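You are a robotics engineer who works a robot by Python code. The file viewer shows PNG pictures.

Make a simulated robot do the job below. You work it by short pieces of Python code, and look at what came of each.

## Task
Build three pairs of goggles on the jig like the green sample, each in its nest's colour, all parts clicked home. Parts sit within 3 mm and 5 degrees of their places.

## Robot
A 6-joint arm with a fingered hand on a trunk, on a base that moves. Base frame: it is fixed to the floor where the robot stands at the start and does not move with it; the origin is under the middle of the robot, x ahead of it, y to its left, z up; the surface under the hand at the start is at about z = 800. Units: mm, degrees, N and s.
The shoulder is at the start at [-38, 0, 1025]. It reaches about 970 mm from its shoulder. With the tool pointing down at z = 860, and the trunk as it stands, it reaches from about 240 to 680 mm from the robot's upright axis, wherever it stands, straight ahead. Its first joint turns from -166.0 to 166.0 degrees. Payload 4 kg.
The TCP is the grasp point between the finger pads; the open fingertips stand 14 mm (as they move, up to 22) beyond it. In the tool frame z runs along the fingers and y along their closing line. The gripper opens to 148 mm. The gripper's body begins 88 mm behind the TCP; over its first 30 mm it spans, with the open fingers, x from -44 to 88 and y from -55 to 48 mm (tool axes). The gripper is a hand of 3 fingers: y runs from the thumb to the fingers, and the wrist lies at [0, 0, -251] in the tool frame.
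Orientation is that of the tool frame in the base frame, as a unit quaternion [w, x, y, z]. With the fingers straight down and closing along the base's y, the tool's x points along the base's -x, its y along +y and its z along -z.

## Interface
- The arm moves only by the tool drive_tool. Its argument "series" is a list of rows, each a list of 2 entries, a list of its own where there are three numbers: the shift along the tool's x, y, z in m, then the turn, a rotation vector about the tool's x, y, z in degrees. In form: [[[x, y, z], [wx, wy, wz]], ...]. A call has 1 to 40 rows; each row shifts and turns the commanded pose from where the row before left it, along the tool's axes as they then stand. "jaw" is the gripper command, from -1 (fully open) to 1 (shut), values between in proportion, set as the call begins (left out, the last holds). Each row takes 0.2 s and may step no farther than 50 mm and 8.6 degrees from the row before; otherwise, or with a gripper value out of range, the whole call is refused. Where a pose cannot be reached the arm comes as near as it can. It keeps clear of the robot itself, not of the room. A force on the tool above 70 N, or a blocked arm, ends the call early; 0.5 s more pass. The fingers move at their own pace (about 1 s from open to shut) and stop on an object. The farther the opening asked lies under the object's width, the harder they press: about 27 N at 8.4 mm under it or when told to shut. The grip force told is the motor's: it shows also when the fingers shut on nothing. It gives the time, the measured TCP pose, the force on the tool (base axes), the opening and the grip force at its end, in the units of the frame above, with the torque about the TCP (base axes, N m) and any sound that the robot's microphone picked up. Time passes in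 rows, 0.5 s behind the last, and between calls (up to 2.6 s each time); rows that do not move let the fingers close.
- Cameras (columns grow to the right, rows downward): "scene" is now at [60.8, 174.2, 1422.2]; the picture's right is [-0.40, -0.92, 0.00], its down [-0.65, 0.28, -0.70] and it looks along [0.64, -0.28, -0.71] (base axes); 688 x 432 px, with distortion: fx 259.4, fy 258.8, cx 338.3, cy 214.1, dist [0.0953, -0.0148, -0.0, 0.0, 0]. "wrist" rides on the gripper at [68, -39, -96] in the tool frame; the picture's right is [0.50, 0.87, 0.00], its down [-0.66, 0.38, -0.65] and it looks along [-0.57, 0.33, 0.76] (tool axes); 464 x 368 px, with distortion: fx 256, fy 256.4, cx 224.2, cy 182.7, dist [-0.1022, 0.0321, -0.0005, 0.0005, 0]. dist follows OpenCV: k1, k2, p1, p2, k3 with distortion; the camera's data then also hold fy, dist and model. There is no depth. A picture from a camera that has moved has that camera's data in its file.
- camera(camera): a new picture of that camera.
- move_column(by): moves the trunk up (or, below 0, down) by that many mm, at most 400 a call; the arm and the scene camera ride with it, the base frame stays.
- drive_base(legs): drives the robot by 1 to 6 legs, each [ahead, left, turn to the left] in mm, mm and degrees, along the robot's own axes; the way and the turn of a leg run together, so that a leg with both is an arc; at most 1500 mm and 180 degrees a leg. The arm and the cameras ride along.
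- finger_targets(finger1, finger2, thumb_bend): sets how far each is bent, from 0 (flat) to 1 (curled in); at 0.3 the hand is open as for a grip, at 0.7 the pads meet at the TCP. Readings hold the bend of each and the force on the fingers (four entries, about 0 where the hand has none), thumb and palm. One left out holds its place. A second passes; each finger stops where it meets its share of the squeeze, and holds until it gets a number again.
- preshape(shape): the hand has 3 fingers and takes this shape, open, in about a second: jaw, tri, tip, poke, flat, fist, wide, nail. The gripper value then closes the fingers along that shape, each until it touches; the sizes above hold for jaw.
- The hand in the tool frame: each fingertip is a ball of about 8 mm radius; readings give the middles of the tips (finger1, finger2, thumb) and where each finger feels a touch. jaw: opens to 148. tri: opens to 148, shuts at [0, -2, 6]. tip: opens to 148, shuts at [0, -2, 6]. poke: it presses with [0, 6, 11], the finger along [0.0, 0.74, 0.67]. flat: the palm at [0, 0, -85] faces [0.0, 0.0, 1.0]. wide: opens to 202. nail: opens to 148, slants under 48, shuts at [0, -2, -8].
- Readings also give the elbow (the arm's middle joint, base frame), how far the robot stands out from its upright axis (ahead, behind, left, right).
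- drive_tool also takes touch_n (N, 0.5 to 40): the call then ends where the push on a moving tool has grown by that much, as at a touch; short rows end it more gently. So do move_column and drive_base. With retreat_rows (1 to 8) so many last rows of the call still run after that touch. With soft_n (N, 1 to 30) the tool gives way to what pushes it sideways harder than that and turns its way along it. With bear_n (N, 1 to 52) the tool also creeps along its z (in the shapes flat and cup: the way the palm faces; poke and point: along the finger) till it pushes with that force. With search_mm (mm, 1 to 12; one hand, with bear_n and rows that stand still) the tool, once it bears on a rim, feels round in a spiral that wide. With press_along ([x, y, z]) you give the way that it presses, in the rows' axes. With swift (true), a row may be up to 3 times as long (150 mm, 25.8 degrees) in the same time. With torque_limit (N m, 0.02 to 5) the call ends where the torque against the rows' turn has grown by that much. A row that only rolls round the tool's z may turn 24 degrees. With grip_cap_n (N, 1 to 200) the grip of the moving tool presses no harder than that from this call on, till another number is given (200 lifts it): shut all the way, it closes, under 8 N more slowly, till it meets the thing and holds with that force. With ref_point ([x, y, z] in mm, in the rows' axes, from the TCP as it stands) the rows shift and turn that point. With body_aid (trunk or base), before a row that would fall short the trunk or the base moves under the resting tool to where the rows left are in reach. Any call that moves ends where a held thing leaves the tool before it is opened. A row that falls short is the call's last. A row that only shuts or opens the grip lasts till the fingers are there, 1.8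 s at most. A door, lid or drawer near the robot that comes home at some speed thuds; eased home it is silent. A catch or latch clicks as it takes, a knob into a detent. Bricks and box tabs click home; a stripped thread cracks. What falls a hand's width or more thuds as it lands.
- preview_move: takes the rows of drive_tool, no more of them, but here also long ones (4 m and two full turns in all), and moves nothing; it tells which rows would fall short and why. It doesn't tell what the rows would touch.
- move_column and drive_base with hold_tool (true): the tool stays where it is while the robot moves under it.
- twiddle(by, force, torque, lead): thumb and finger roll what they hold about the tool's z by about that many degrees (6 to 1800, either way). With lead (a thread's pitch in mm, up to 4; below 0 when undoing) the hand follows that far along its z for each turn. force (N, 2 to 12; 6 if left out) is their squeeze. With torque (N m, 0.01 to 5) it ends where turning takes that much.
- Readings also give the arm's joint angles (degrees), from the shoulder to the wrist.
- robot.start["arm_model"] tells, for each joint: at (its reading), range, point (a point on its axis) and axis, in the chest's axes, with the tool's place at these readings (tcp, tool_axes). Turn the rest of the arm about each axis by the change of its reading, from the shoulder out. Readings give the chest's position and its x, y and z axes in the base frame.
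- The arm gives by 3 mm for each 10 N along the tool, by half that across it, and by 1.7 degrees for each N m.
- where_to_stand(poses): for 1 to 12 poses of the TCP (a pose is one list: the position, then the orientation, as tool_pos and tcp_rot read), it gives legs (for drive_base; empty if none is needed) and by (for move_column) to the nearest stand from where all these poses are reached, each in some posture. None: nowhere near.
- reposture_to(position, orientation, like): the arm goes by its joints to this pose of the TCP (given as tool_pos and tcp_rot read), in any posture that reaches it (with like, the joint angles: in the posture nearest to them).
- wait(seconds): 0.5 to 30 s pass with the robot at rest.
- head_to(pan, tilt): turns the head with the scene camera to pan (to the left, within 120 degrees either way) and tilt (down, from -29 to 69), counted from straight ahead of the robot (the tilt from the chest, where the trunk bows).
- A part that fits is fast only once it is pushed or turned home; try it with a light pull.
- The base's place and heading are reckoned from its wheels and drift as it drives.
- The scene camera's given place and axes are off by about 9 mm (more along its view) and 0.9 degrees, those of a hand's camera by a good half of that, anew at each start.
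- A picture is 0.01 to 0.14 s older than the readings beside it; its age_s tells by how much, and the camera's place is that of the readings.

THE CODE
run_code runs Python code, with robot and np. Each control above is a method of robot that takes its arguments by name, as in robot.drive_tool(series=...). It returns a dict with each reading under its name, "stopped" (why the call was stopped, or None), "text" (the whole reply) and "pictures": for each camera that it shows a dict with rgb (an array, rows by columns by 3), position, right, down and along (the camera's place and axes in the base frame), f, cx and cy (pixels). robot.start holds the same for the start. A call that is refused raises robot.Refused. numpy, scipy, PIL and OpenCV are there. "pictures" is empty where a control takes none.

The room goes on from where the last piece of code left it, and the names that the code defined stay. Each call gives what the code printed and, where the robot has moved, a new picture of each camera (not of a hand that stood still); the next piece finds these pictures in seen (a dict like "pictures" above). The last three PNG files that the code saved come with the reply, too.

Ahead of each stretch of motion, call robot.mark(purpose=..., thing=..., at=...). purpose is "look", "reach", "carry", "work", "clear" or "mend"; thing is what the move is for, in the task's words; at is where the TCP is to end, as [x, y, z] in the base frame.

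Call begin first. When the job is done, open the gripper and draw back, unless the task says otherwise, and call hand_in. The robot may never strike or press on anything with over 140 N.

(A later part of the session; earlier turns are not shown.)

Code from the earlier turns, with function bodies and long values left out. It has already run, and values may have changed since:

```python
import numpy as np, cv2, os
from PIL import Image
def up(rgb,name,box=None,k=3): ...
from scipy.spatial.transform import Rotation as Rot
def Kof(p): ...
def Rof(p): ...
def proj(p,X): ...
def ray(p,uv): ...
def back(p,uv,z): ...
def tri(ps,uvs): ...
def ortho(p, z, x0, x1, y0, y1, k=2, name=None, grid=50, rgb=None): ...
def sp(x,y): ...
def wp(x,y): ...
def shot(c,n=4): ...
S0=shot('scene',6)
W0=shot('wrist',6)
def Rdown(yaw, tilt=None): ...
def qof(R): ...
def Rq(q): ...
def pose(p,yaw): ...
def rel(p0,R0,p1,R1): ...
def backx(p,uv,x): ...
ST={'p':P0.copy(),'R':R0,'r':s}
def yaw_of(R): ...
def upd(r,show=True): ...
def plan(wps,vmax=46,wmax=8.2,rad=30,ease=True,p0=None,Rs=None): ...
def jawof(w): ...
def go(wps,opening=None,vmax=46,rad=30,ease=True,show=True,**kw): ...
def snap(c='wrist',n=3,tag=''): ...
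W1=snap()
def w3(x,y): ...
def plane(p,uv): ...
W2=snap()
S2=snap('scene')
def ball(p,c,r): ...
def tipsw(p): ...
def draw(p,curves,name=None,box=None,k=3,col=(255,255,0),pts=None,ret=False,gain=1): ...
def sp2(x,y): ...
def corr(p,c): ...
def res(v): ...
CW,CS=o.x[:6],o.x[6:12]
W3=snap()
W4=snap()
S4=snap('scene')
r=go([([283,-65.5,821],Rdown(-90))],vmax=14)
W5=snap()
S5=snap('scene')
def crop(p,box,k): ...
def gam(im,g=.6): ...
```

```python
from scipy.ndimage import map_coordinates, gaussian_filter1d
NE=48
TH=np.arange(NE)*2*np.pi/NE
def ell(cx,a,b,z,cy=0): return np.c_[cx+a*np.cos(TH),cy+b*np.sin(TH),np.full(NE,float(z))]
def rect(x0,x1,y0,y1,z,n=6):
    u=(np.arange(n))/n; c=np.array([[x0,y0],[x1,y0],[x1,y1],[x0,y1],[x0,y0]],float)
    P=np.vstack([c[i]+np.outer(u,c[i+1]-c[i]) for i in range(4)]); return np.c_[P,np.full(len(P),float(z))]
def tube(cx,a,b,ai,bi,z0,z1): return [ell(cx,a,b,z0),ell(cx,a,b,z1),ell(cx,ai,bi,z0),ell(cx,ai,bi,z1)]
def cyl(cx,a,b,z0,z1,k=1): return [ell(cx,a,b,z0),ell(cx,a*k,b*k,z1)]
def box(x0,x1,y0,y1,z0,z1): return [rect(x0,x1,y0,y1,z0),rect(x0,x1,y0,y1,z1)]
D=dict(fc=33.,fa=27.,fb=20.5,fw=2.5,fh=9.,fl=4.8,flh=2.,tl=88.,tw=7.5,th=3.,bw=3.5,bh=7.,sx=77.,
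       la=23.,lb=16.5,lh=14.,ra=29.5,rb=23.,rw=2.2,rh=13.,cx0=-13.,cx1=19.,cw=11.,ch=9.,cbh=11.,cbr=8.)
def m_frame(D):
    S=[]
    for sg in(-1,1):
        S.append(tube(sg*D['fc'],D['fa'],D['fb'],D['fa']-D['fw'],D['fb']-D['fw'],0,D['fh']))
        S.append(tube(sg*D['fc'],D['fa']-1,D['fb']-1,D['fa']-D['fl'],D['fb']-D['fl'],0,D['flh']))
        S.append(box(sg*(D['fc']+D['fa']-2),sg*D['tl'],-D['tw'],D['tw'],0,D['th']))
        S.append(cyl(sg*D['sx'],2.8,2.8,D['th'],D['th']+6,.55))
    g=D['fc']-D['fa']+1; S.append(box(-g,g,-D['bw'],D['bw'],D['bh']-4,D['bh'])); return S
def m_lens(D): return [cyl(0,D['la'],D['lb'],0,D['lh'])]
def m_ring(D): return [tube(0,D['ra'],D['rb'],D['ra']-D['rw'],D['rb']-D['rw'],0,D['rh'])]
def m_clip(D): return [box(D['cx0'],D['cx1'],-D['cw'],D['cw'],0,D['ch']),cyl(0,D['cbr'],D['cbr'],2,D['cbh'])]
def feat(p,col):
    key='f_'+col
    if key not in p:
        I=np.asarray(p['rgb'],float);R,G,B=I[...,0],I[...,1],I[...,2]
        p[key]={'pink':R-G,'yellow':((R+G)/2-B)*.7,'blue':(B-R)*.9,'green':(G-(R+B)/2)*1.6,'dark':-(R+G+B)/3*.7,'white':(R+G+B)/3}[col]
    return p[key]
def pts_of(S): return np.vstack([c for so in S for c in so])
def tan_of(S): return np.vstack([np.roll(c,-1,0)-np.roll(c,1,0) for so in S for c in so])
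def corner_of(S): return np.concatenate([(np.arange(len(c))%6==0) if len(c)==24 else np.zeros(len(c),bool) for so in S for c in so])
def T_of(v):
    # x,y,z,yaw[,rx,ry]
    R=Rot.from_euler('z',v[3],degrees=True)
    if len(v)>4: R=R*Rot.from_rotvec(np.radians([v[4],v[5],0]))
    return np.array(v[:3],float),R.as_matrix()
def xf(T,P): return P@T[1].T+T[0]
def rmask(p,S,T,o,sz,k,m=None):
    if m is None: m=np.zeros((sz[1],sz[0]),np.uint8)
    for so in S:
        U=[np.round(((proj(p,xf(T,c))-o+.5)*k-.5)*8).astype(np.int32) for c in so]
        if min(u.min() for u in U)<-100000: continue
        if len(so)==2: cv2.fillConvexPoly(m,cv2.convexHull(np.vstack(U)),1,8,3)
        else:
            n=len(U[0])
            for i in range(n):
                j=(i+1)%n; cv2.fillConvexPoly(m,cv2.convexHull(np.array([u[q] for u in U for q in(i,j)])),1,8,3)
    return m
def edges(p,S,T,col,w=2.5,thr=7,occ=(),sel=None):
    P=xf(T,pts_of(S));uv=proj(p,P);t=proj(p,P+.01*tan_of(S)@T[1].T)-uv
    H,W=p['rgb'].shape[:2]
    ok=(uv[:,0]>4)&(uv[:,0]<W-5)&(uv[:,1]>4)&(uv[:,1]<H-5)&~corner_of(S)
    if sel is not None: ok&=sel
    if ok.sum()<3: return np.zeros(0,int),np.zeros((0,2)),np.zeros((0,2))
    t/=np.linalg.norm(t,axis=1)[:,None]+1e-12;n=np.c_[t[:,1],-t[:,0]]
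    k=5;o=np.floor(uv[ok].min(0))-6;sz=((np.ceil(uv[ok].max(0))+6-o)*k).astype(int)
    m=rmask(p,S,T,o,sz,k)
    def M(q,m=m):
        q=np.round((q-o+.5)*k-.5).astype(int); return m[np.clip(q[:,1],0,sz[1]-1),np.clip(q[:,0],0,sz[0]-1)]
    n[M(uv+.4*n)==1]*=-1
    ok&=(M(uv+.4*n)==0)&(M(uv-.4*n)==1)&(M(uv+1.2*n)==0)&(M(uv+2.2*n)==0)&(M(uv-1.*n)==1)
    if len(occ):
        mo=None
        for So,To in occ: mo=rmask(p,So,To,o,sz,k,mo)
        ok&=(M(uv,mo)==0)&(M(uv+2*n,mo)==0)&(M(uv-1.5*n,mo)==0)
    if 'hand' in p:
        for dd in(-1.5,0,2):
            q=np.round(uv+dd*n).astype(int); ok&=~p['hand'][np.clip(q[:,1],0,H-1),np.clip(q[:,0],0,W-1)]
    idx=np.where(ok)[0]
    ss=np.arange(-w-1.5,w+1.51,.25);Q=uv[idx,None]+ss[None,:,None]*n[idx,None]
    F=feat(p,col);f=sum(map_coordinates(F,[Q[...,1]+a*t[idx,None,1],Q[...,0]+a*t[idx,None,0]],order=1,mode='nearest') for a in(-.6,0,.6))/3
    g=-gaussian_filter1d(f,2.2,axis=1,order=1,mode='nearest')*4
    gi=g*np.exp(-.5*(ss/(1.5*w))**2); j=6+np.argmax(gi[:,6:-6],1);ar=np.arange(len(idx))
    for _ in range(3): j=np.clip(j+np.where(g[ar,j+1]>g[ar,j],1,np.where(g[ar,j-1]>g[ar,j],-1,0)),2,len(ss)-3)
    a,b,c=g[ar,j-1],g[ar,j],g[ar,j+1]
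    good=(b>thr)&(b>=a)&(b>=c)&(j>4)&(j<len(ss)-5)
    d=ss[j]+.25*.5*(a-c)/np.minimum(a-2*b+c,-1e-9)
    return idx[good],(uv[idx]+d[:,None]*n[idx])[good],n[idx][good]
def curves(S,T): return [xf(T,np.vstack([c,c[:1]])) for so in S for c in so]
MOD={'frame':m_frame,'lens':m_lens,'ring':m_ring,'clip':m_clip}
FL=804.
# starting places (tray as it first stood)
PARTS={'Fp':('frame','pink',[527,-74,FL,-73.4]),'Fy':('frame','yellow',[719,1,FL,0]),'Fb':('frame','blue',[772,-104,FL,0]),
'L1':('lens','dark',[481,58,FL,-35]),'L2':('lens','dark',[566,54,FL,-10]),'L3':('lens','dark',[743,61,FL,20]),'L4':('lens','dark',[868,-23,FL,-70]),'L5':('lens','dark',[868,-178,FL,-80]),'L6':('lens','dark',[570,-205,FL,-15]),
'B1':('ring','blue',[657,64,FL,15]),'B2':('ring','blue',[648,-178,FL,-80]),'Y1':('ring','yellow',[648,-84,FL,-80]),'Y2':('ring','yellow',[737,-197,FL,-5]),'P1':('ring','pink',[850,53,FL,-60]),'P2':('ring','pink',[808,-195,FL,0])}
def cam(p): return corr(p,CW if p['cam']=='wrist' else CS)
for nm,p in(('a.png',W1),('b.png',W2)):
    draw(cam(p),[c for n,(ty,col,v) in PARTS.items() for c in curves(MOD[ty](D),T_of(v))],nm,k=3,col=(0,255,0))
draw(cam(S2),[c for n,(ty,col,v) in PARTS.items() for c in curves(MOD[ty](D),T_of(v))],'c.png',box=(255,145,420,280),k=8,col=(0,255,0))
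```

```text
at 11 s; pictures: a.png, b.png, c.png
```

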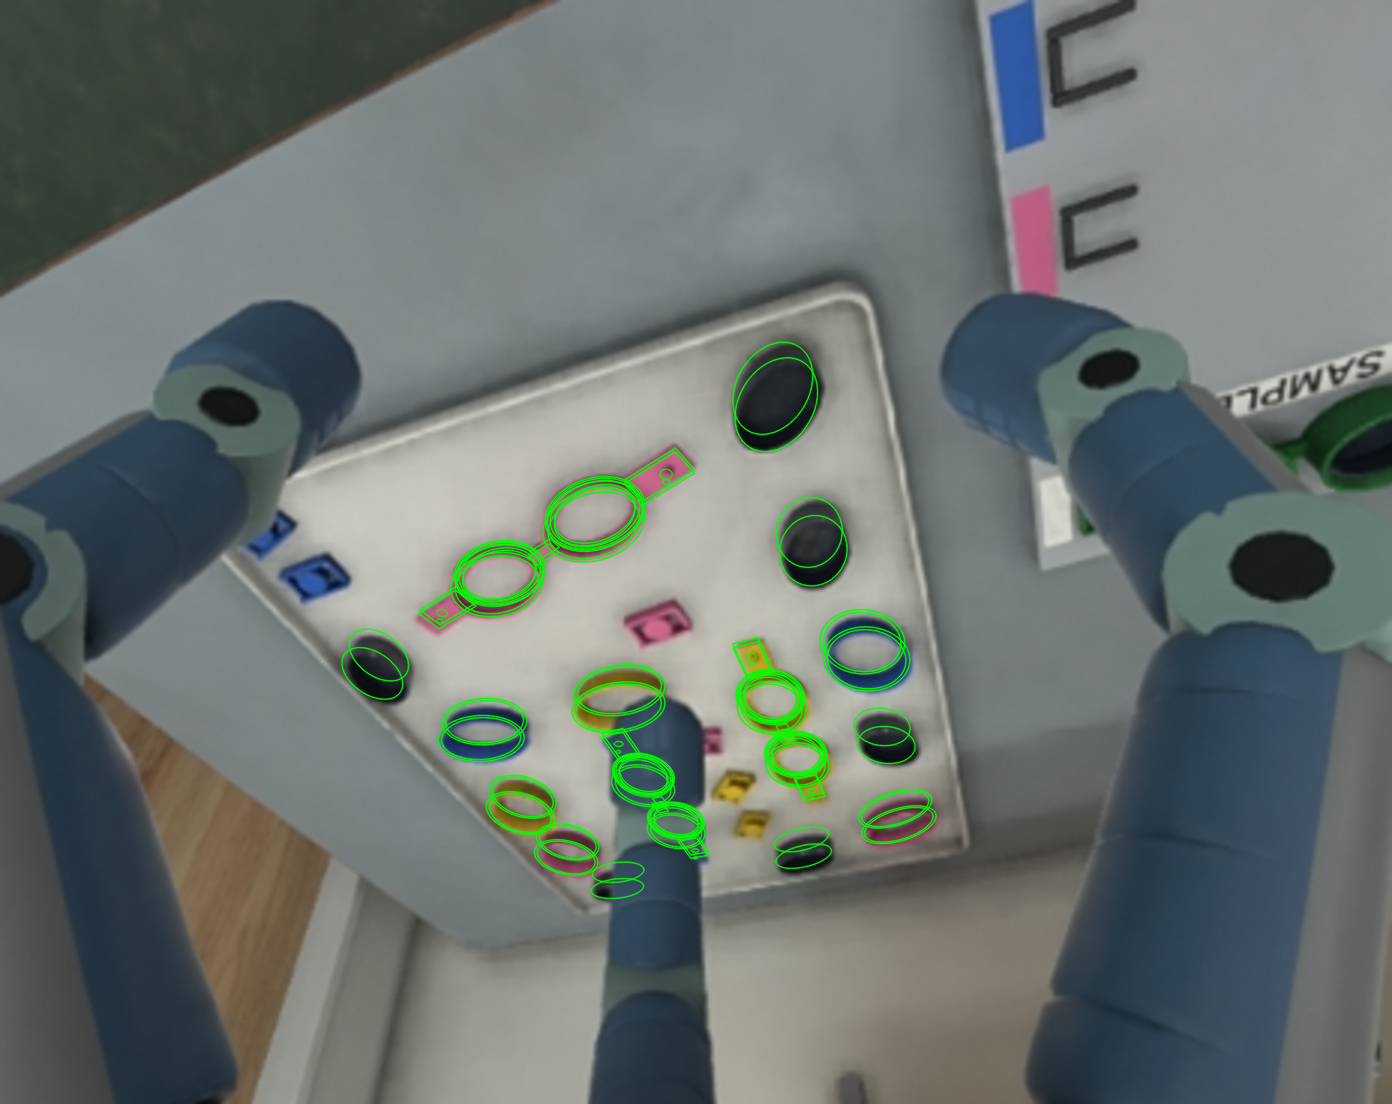

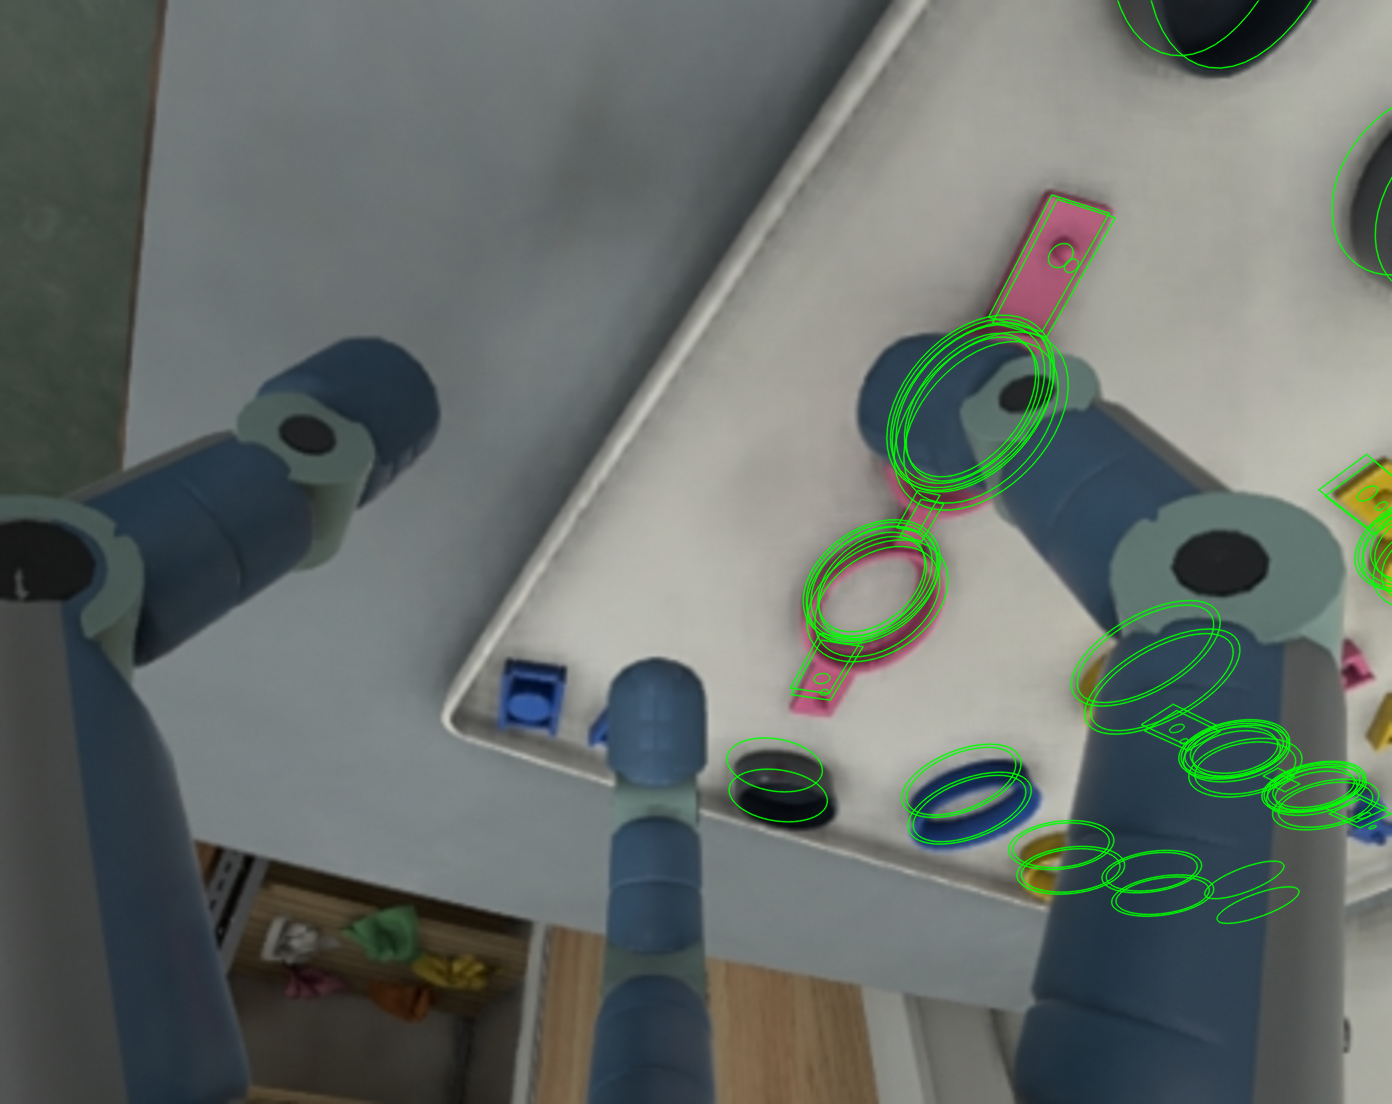

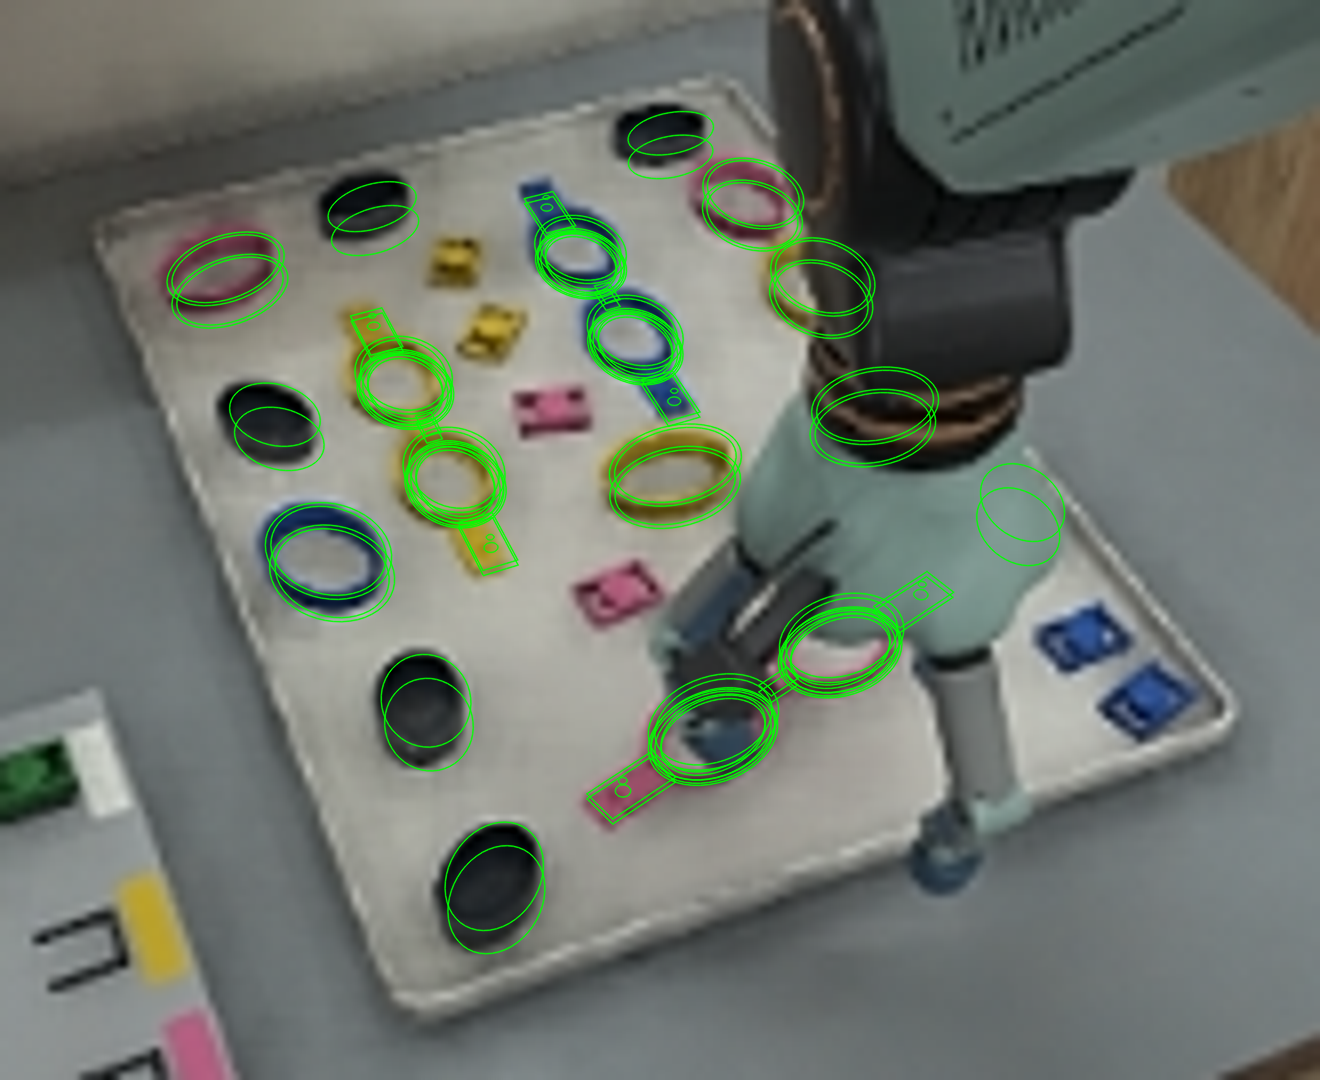

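```python
from scipy import ndimage as ndi
def handmask(p):
    I=cv2.GaussianBlur(np.asarray(p['rgb'],np.float32),(0,0),1);R,G,B=I[...,0]+1,I[...,1]+1,I[...,2]+1
    m=((R/B<.72)&(R/B>.38)&(G/B>.66)&(G/B<.88))|((G-R>.12*G)&(G>B)&(G-B<.14*G))
    m=ndi.binary_opening(m,iterations=2); m=ndi.binary_closing(np.pad(m,4,mode='edge'),iterations=3)[4:-4,4:-4]
    l,n=ndi.label(m); keep=[i for i in np.unique(l[-3:]) if i>0]; m=np.isin(l,keep)
    m[-1,:]=True;m=ndi.binary_fill_holes(m); m[200:,425:452]=True; m[200:,:25]=True
    return ndi.binary_dilation(m,iterations=2)
for p in (W0,W1,W2,W3,W4,W5): p['hand']=handmask(p)
Image.fromarray(np.hstack([np.clip(p['rgb']+p['hand'][...,None]*np.array([80,0,0]),0,255).astype(np.uint8) for p in(W0,W1,W3)])).save('c.png')
class Prob:
    """dict of named parameter vectors with priors; residual blocks with their dependencies"""
    def __init__(s): s.v={};s.pr={};s.bl=[]
    def add(s,k,v,sig=None,mu=None):
        s.v[k]=np.atleast_1d(np.array(v,float)); sig=np.full(len(s.v[k]),1e3) if sig is None else np.broadcast_to(np.array(sig,float),s.v[k].shape)
        s.pr[k]=(s.v[k].copy() if mu is None else np.atleast_1d(np.array(mu,float)),sig)
    def solve(s,it=4,c=.5,sig=.5):
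        ks=list(s.v);off={};n=0
        for k in ks: off[k]=n;n+=len(s.v[k])
        for _ in range(it):
            H=np.zeros((n,n));g=np.zeros(n);al=[]
            for k in ks:
                mu,sg=s.pr[k];i=off[k]+np.arange(len(mu));H[i,i]+=1/sg**2;g[i]+=(s.v[k]-mu)/sg**2
            for f,deps,wt in s.bl:
                r=f(s.v);J=[];I=[]
                for k in deps:
                    for j in range(len(s.v[k])):
                        if s.pr[k][1][j]<1e-5: continue
                        s.v[k][j]+=1e-3;J.append((f(s.v)-r)/1e-3);s.v[k][j]-=1e-3;I.append(off[k]+j)
                if not J: continue
                J=np.array(J).T;w=wt/(1+(r/c)**2)/sig**2;al.append(r)
                H[np.ix_(I,I)]+=J.T@(J*w[:,None]);g[I]+=J.T@(r*w)
            d=-np.linalg.solve(H,g)
            for k in ks: s.v[k]+=d[off[k]:off[k]+len(s.v[k])]
        C=np.sqrt(np.diag(np.linalg.inv(H)));s.sd={k:C[off[k]:off[k]+len(s.v[k])] for k in ks}
        al=np.concatenate(al) if al else np.zeros(1);s.rms=1.48*np.median(abs(al));s.n=len(al)
DK={'frame':['fc','fa','fb','fh','fl','flh','tl','tw','th','bw','bh','fw'],'lens':['la','lb','lh'],'ring':['ra','rb','rw','rh'],'clip':['cx0','cx1','cw','ch']}
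def camv(p,v):
    q=corr({k:p[k] for k in('position','right','down','along','f','fy','cx','cy','dist')},(v['cw'] if p['cam']=='wrist' else v['cs'])+v.get('p%d'%p['id'],0)); return q
def camfull(p,v):
    q=dict(p);q.update(camv(p,v));return q
def Dv(v,ty):
    d=dict(D)
    if 'd'+ty in v: d.update(zip(DK[ty],v['d'+ty]))
    return d
def Tmul(A,B): return (A[0]+A[1]@B[0],A[1]@B[1])
def part_block(pb,p,name,ty,col,Tf,deps,w=2.5,wt=1,occ=(),thr=7,sel=None):
    feat(p,col)
    idx,uv,n=edges(camfull(p,pb.v),MOD[ty](Dv(pb.v,ty)),Tf(pb.v),col,w=w,occ=occ,thr=thr,sel=sel)
    if len(idx)<4: return 0
    def f(v): return ((proj(camv(p,v),xf(Tf(v),pts_of(MOD[ty](Dv(v,ty)))[idx]))-uv)*n).sum(1)+v['bias'][int(p['cam']=='wrist')*2+int(col=='dark')]
    pb.bl.append((f,[k for k in list(deps)+['cw' if p['cam']=='wrist' else 'cs','p%d'%p['id'],'d'+ty,'bias'] if k in pb.v],wt)); return len(idx)
pb=Prob();pb.add('cw',CW,[3,3,3,.4,.4,.4],np.zeros(6));pb.add('cs',[-2,0,3,.3,-.3,0],[6,6,9,.6,.6,.6],np.zeros(6));pb.add('bias',np.zeros(4),.2)
for ty in('frame','lens','ring'): pb.add('d'+ty,[D[k] for k in DK[ty]],2)
for n,(ty,col,v) in PARTS.items(): pb.add(n,v,[20,20,1e-6,30])
for p in (W0,W1,W2,W3): pb.add('p%d'%p['id'],np.zeros(6),[.4,.4,.4,.12,.12,.12])
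VIS=[(W0,['L1','L2','L3','B1','P1','Fy']),(W1,[n for n in PARTS if n not in('Fb','L5')]),(W2,['Fp','L1','L2','L6','B2']),(W3,['Fp','L6','B2']),(S0,['Fp','Fb','L1','L4','L5','L6','B2','Y1','Y2','P2']),(S2,['Fy','L2','L3','B1','P1'])]
for w,c in((6,3),(5,2),(3,1),(2,.6),(2,.5)):
    pb.bl=[]
    for p,ns in VIS:
        for n in ns: part_block(pb,p,n,PARTS[n][0],PARTS[n][1],lambda v,n=n:T_of(v[n]),[n],w=w if p['cam']=='wrist' else min(w,2.5),wt=1 if p['cam']=='wrist' else .5)
    pb.solve(2,c=c);print(pb.rms,pb.n)
for k in pb.v: print(k,pb.v[k].round(2),pb.sd[k].round(2))
for nm,p in(('a.png',W2),('b.png',W3)):
    draw(camfull(p,pb.v),[c for n,(ty,col,v) in PARTS.items() for c in curves(MOD[ty](Dv(pb.v,ty)),T_of(pb.v[n]))],nm,k=5,col=(0,255,0),box=(220,50,464,340))
```

```text
0.37493576707934123 4014
0.2356430104600138 4583
0.22583646290145878 4552
0.2215893273387333 4554
0.21763715292226882 4563
cw [ 2.32 -5.87  1.93  0.82  0.35 -0.41] [0.62 0.77 0.64 0.08 0.18 0.21]
cs [-6.18  8.42 13.85  0.   -0.8  -0.36] [1.71 1.74 1.65 0.12 0.19 0.21]
bias [ 0.4  -0.12  0.1  -0.27] [0.02 0.05 0.03 0.07]
dframe [3.378e+01 2.731e+01 2.017e+01 7.160e+00 6.480e+00 8.000e-02 8.956e+01
 7.170e+00 3.080e+00 3.880e+00 4.750e+00 2.440e+00] [0.09 0.1  0.08 0.11 0.1  0.08 0.22 0.08 0.11 0.14 0.19 0.15]
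dlens [23.6  16.57 12.94] [0.15 0.13 0.19]
dring [27.77 21.22  2.2  11.17] [0.16 0.15 0.26 0.19]
Fp [523.18 -74.42 804.   -72.26] [0.84 1.34 0.   0.27]
Fy [ 7.1722e+02  5.7000e-01  8.0400e+02 -9.7000e-01] [1.19 2.17 0.   0.27]
Fb [ 773.88 -108.24  804.     -1.45] [1.5  2.42 0.   0.4 ]
L1 [478.74  58.31 804.   -46.58] [0.79 1.19 0.   0.77]
L2 [564.37  53.69 804.   -17.39] [0.91 1.53 0.   0.92]
L3 [742.18  59.55 804.    23.68] [1.29 2.3  0.   1.36]
L4 [872.75 -27.25 804.   -70.85] [1.68 2.86 0.   2.46]
L5 [ 871.99 -181.65  804.    -96.38] [2.09 2.93 0.   6.02]
L6 [ 568.9  -202.17  804.    -14.7 ] [1.27 1.57 0.   0.95]
B1 [657.24  62.6  804.    18.68] [1.1  1.93 0.   1.25]
B2 [ 646.27 -177.91  804.    -92.88] [1.34 1.88 0.   1.3 ]
Y1 [644.85 -84.64 804.   -88.94] [1.12 1.86 0.   2.1 ]
Y2 [ 735.22 -197.78  804.     -4.33] [1.63 2.26 0.   2.16]
P1 [855.7   49.03 804.   -62.01] [1.61 2.79 0.   1.9 ]
P2 [ 809.73 -196.46  804.      5.18] [1.83 2.59 0.   2.47]
p1 [ 0.36 -0.23 -0.35  0.05 -0.   -0.  ] [0.38 0.38 0.38 0.09 0.08 0.08]
p2 [-0.4   0.57  0.81  0.03 -0.14 -0.14] [0.33 0.31 0.33 0.07 0.07 0.07]
p4 [-0.19  0.04 -0.01 -0.1   0.05 -0.  ] [0.32 0.3  0.3  0.07 0.08 0.08]
p6 [ 0.27 -0.49 -0.42  0.1   0.13  0.11] [0.32 0.31 0.32 0.07 0.08 0.08]
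at 11 s; pictures: c.png, a.png, b.png
```

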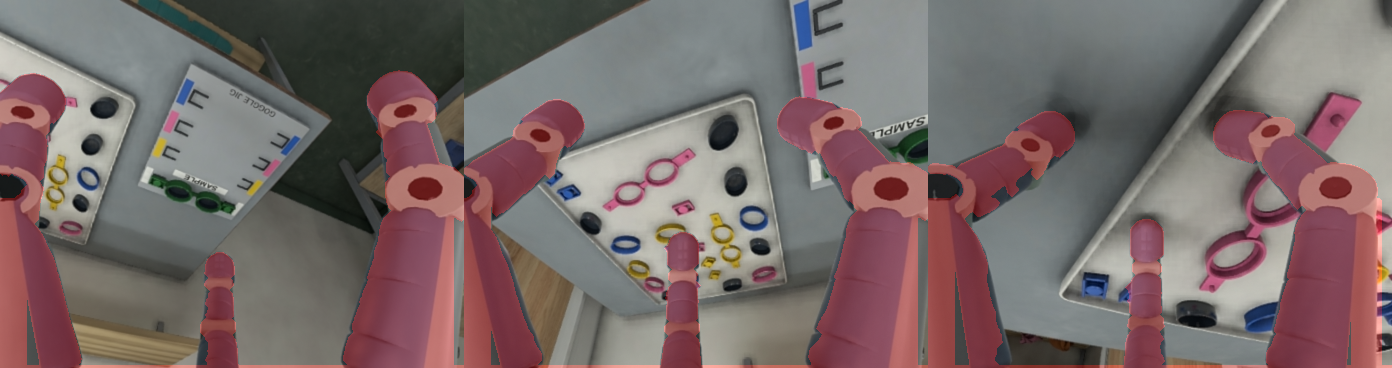

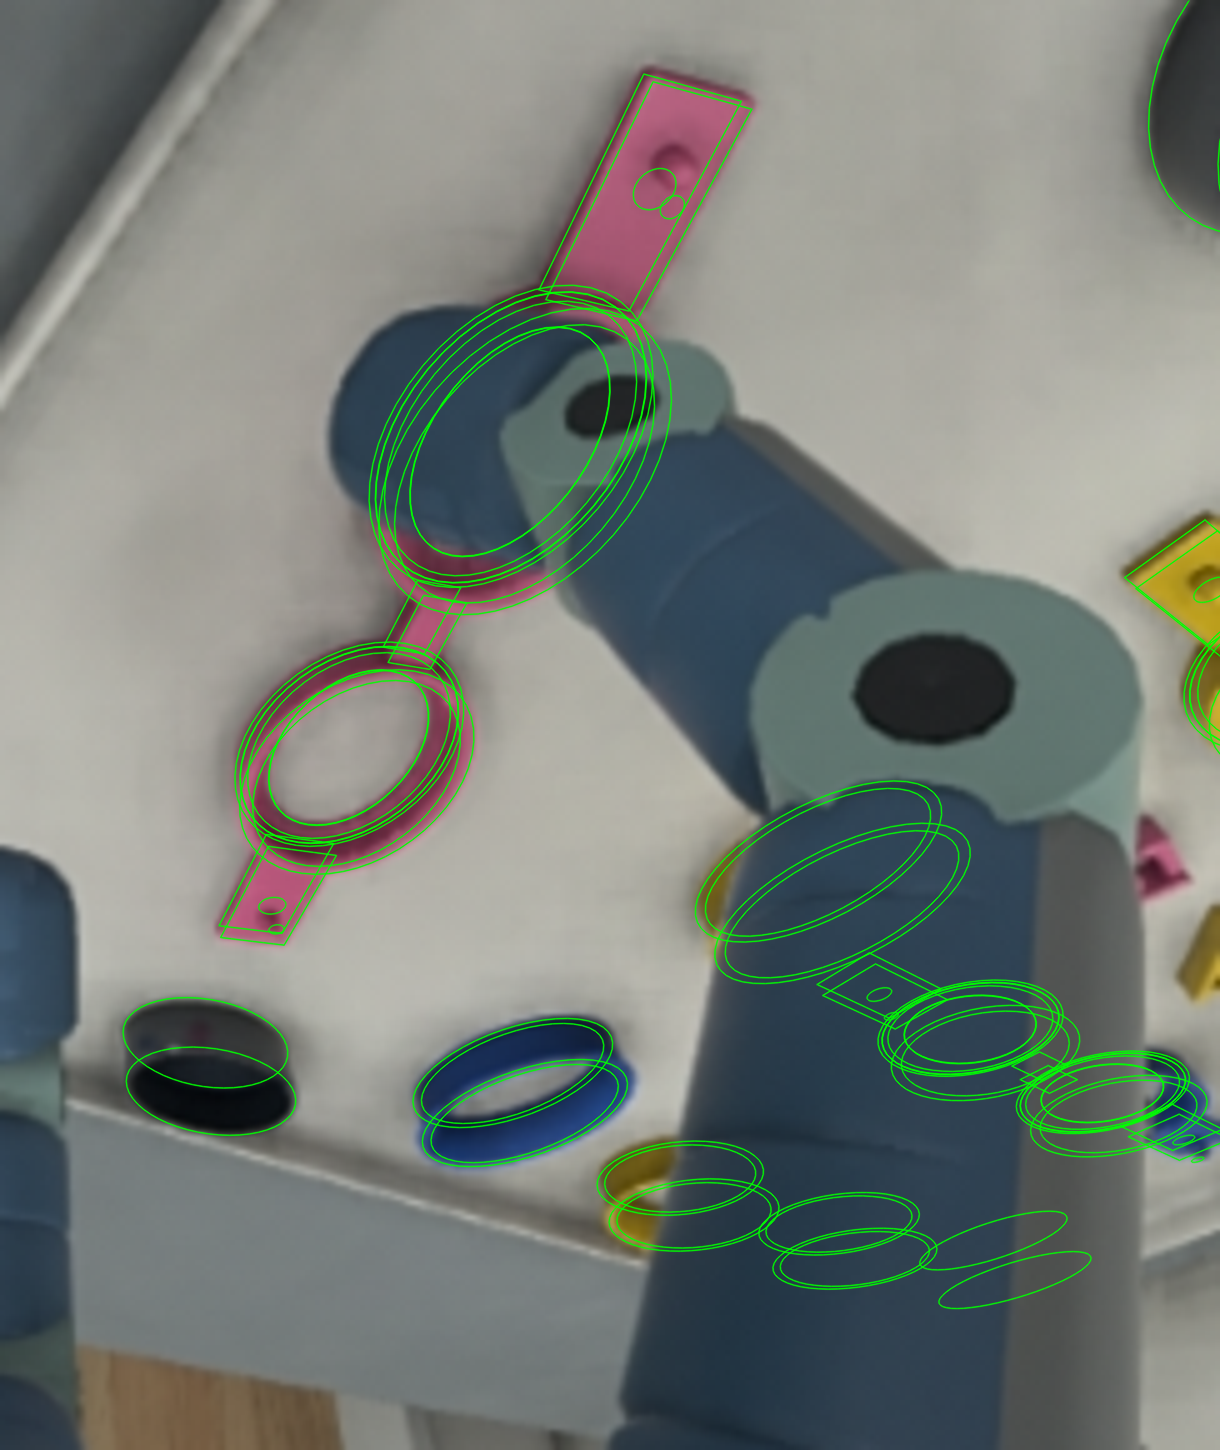

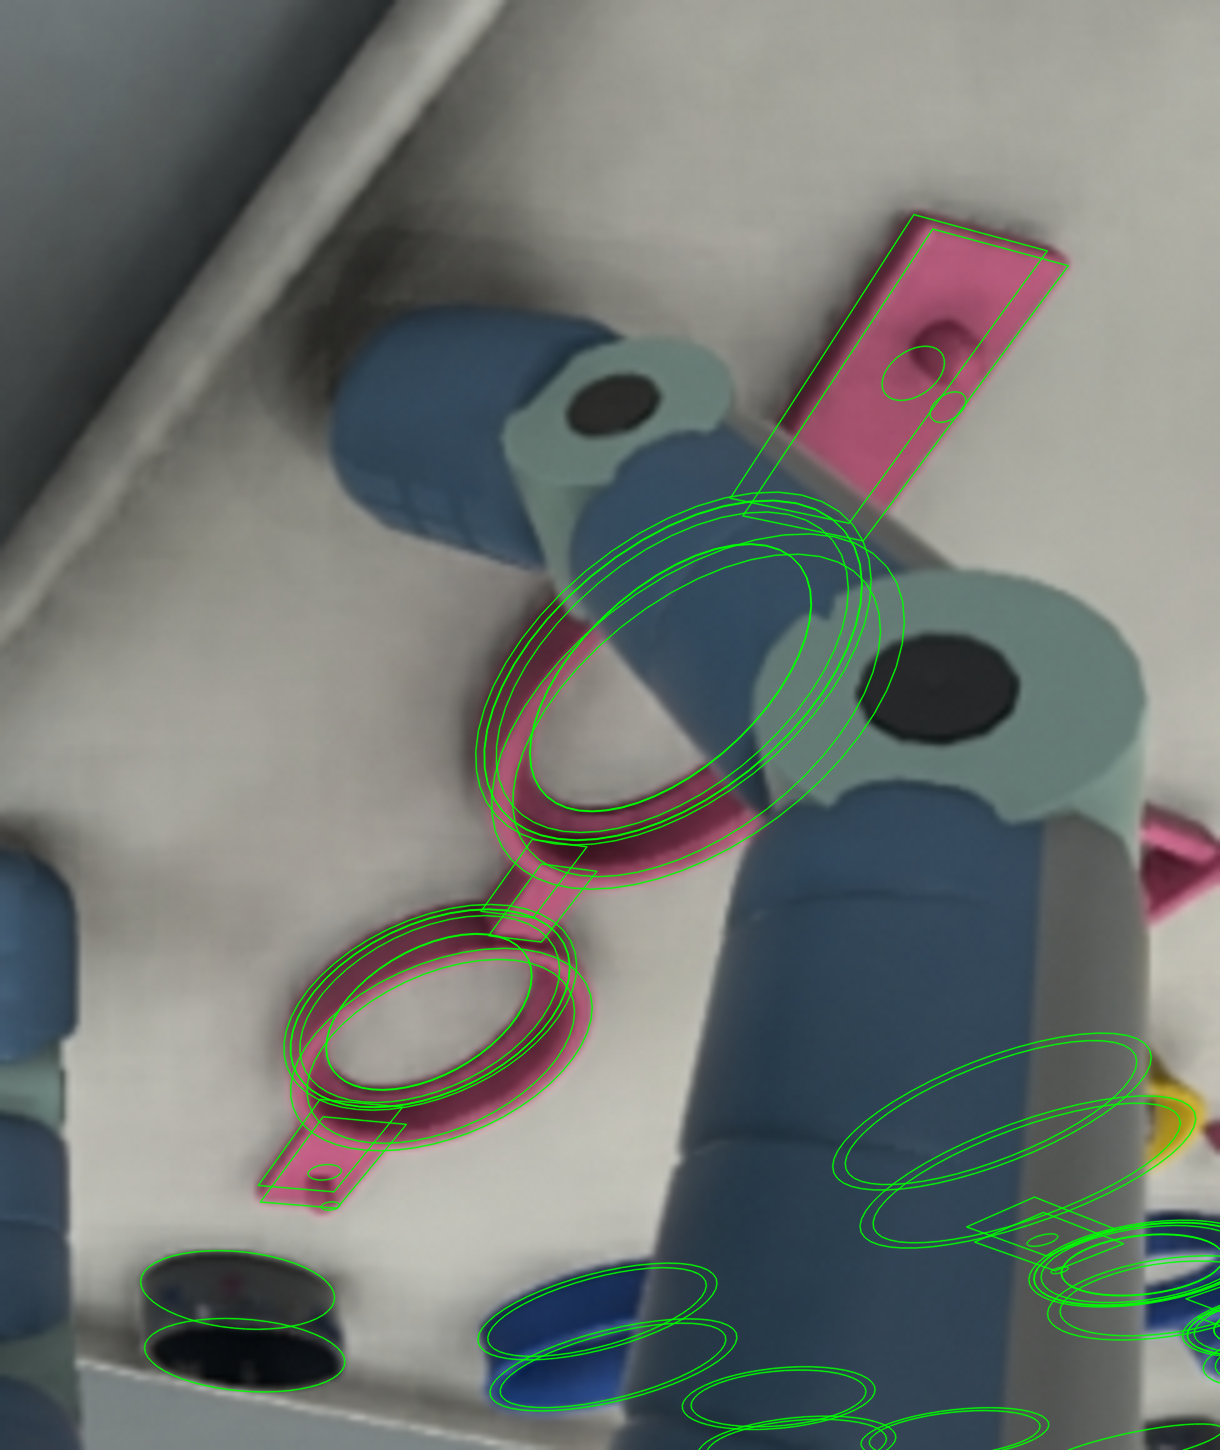

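```python
CW,CS=pb.v['cw'].copy(),pb.v['cs'].copy();BIAS=pb.v['bias'].copy()
for ty in('frame','lens','ring'): D.update(zip(DK[ty],pb.v['d'+ty]))
D.update(sx=80.,flh=1.2,fl=6.)
pb0=pb
POS0={n:pb.v[n].copy() for n in PARTS}
pb=Prob();pb.add('cw',CW,1e-6);pb.add('cs',CS,1e-6);pb.add('bias',BIAS,1e-6);pb.add('tray',[-145,0,0,0],[10,10,1e-6,3])
PIV=np.array([440,-65,0.])
def Ttray(v):
    R=Rot.from_euler('z',v[3],degrees=True).as_matrix(); return (PIV+v[:3]-R@PIV,R)
for w in(4,2.5,2,2):
    pb.bl=[]
    for n in ['Fy','Fb','L2','L3','L4','L5','B1','Y1','Y2','P1','P2']: part_block(pb,S5,n,PARTS[n][0],PARTS[n][1],lambda v,n=n:Tmul(Ttray(v['tray']),T_of(POS0[n])),['tray'],w=w)
    pb.solve(2,c=w/3);print(pb.rms,pb.n,pb.v['tray'].round(2))
TRAY=pb.v['tray'].copy()
POS={n:np.r_[xf(Ttray(TRAY),POS0[n][:3]),POS0[n][3]+TRAY[3]] for n in PARTS}
for n in POS: print(n,POS[n].round(1))
ortho(cam(S5),810,280,790,-260,420,2,'a.png')
for b in ([85,-55],[75,-75]):
  print('base',b)
  for p in ([727,-182,815],[727,-182,860],[728,-27,815],[711,49,860],[333,58,815],[333,58,870],[315,-200,815],[365,-75,815],[378,-75,870],[510,365,870],[388,190,820]):
    t=robot.preview_move(series=[rel(ST['p'],ST['R'],[p[0]-b[0],p[1]-b[1],p[2]],Rdown(-70))])['text']; print(p,t.split('\n')[0][:130])
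```

```text
0.37843782167328466 1364 [-140.98    0.86    0.      0.39]
0.27779377215858925 1388 [-140.86    0.78    0.      0.41]
0.27833011792642065 1382 [-140.86    0.75    0.      0.41]
0.27945400602547166 1387 [-140.85    0.75    0.      0.41]
Fp [382.4 -73.1 804.  -71.8]
Fy [ 5.759e+02  3.300e+00  8.040e+02 -6.000e-01]
Fb [ 633.3 -105.1  804.    -1. ]
L1 [337.   59.3 804.  -46.2]
L2 [422.7  55.3 804.  -17. ]
L3 [600.4  62.5 804.   24.1]
L4 [731.6 -23.4 804.  -70.4]
L5 [ 732.  -177.8  804.   -96. ]
L6 [ 429.  -200.5  804.   -14.3]
B1 [515.5  64.9 804.   19.1]
B2 [ 506.2 -175.7  804.   -92.5]
Y1 [504.1 -82.4 804.  -88.5]
Y2 [ 595.3 -194.9  804.    -3.9]
P1 [714.   52.8 804.  -61.6]
P2 [ 669.8 -193.   804.     5.6]
base [85, -55]
[727, -182, 815] every row is in reach
[727, -182, 860] every row is in reach
[728, -27, 815] every row is in reach
[711, 49, 860] every row is in reach
[333, 58, 815] every row is in reach
[333, 58, 870] every row is in reach
[315, -200, 815] every row is in reach
[365, -75, 815] every row is in reach
[378, -75, 870] every row is in reach
[510, 365, 870] every row is in reach
[388, 190, 820] every row is in reach
base [75, -75]
[727, -182, 815] every row is in reach
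[727, -182, 860] every row is in reach
[728, -27, 815] every row is in reach
[711, 49, 860] every row is in reach
[333, 58, 815] every row is in reach
[333, 58, 870] every row is in reach
[315, -200, 815] every row is in reach
[365, -75, 815] every row is in reach
[378, -75, 870] every row is in reach
[510, 365, 870] every row is in reach
[388, 190, 820] every row is in reach
at 11 s; pictures: scene, wrist, a.png
```

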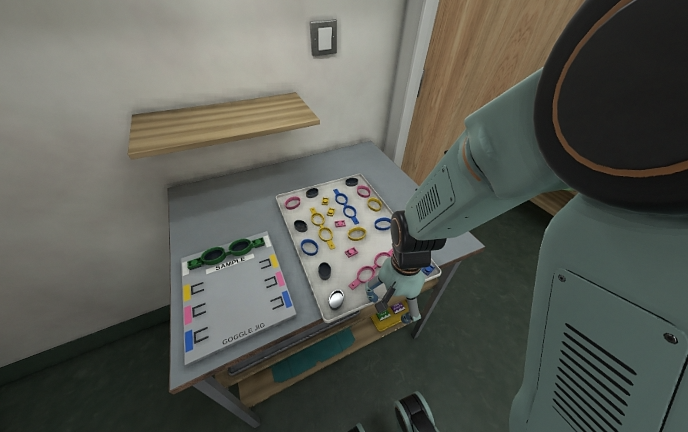

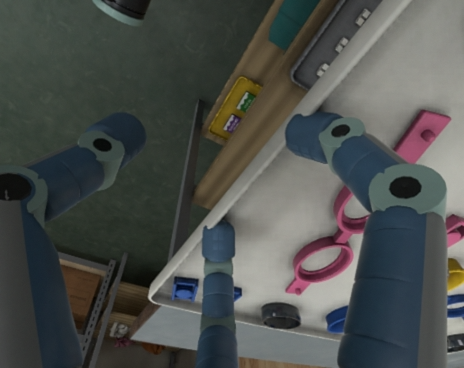

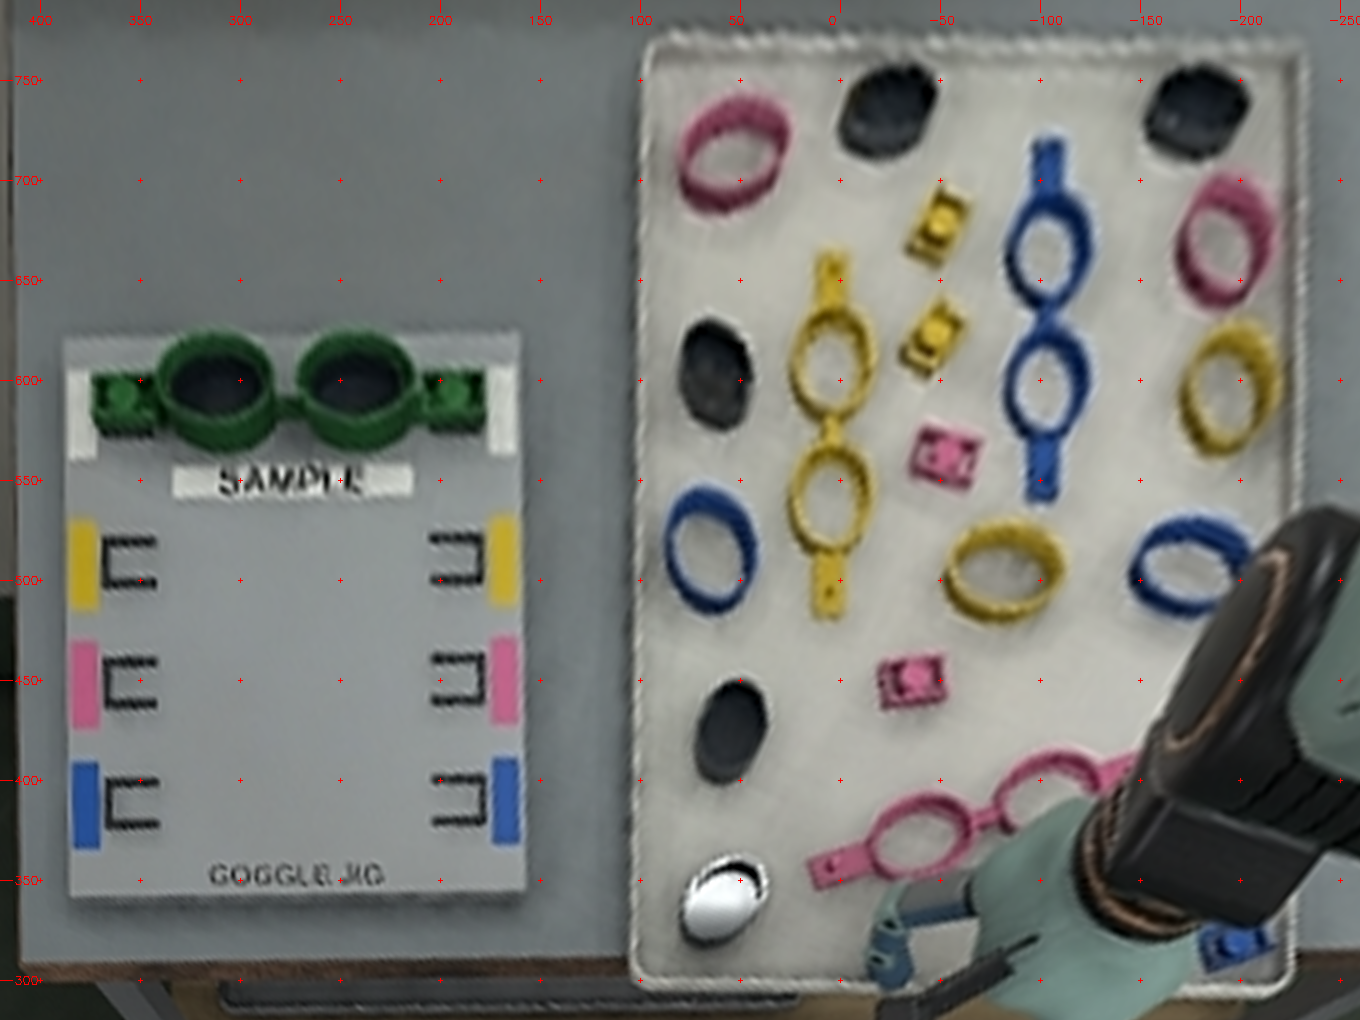

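```python
robot.mark(purpose='clear',thing='parts tray',at=[303,-22,880])
r=go([([286,-65,845],Rdown(-88)),([303,-22,880],Rdown(-72))],opening=68)
robot.mark(purpose='reach',thing='pink frame',at=[391,-72,880])
r=upd(robot.drive_base(legs=[[88,-50,0]]));print(r['text'])
W6=snap();S6=snap('scene');W6['hand']=handmask(W6)
draw(cam(W6),curves(m_frame(D),T_of(POS['Fp'])),'a.png',col=(0,255,0))
```

```text
t 12.8 p [302.0, -21.4, 880.0] yaw -72.2 tilt [ 0.  -0.2] F [-0.4, 0.3, 0.8] T [0.01, -0.01, 0.02] open 67.2 grip 0.1 stop None
    {"joints allow a turn about the tool's z of": [190.0, -150.0]}
t 14.2 p [390.4, -71.3, 880.8] yaw -72.3 tilt [ 0.  -0.2] F [1.8, 0.4, -0.3] T [0.0, 0.0, 0.0] open 67.3 grip 0.1 stop None
time: 14.2
tool_pos: [390.4, -71.3, 880.8]
tcp_rot: [0.001, 0.59, 0.807, -0.001]
wrist_force: [1.8, 0.4, -0.3]
wrist_torque: [0.0, 0.0, 0.0]
opening: 67.3
finger_force: 0.1
shape: jaw
bend: [0.52, 0.52, 0.52]
finger forces: [0.1, 0.0, 0.0, 0.1, 0.1, 0.0]
fingertips: [[35.9, 21.1, 6.1], [-36.1, 20.8, 5.8], [-0.4, -41.4, 6.3]]
joint angles: [3.8, -0.3, 0.0, 133.1, 0.9, 36.5, -22.2]
elbow: [153.0, -52.6, 1385.5]
trunk travel left (down, up): [-175.0, 142.0]
robot x, y, heading: [89.7, -48.4, 0.3]
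stands out: [365.0, 313.0, 358.0, 260.0]
chest position: [19.9, -48.8, 1029.5]
chest axes: [[0.9822, -0.0004, -0.1879], [0.0004, 1.0, 0.0002], [0.1879, -0.0003, 0.9822]]
head pan, tilt: [-23.4, 45.5]
at 14 s; pictures: scene, wrist, a.png
```

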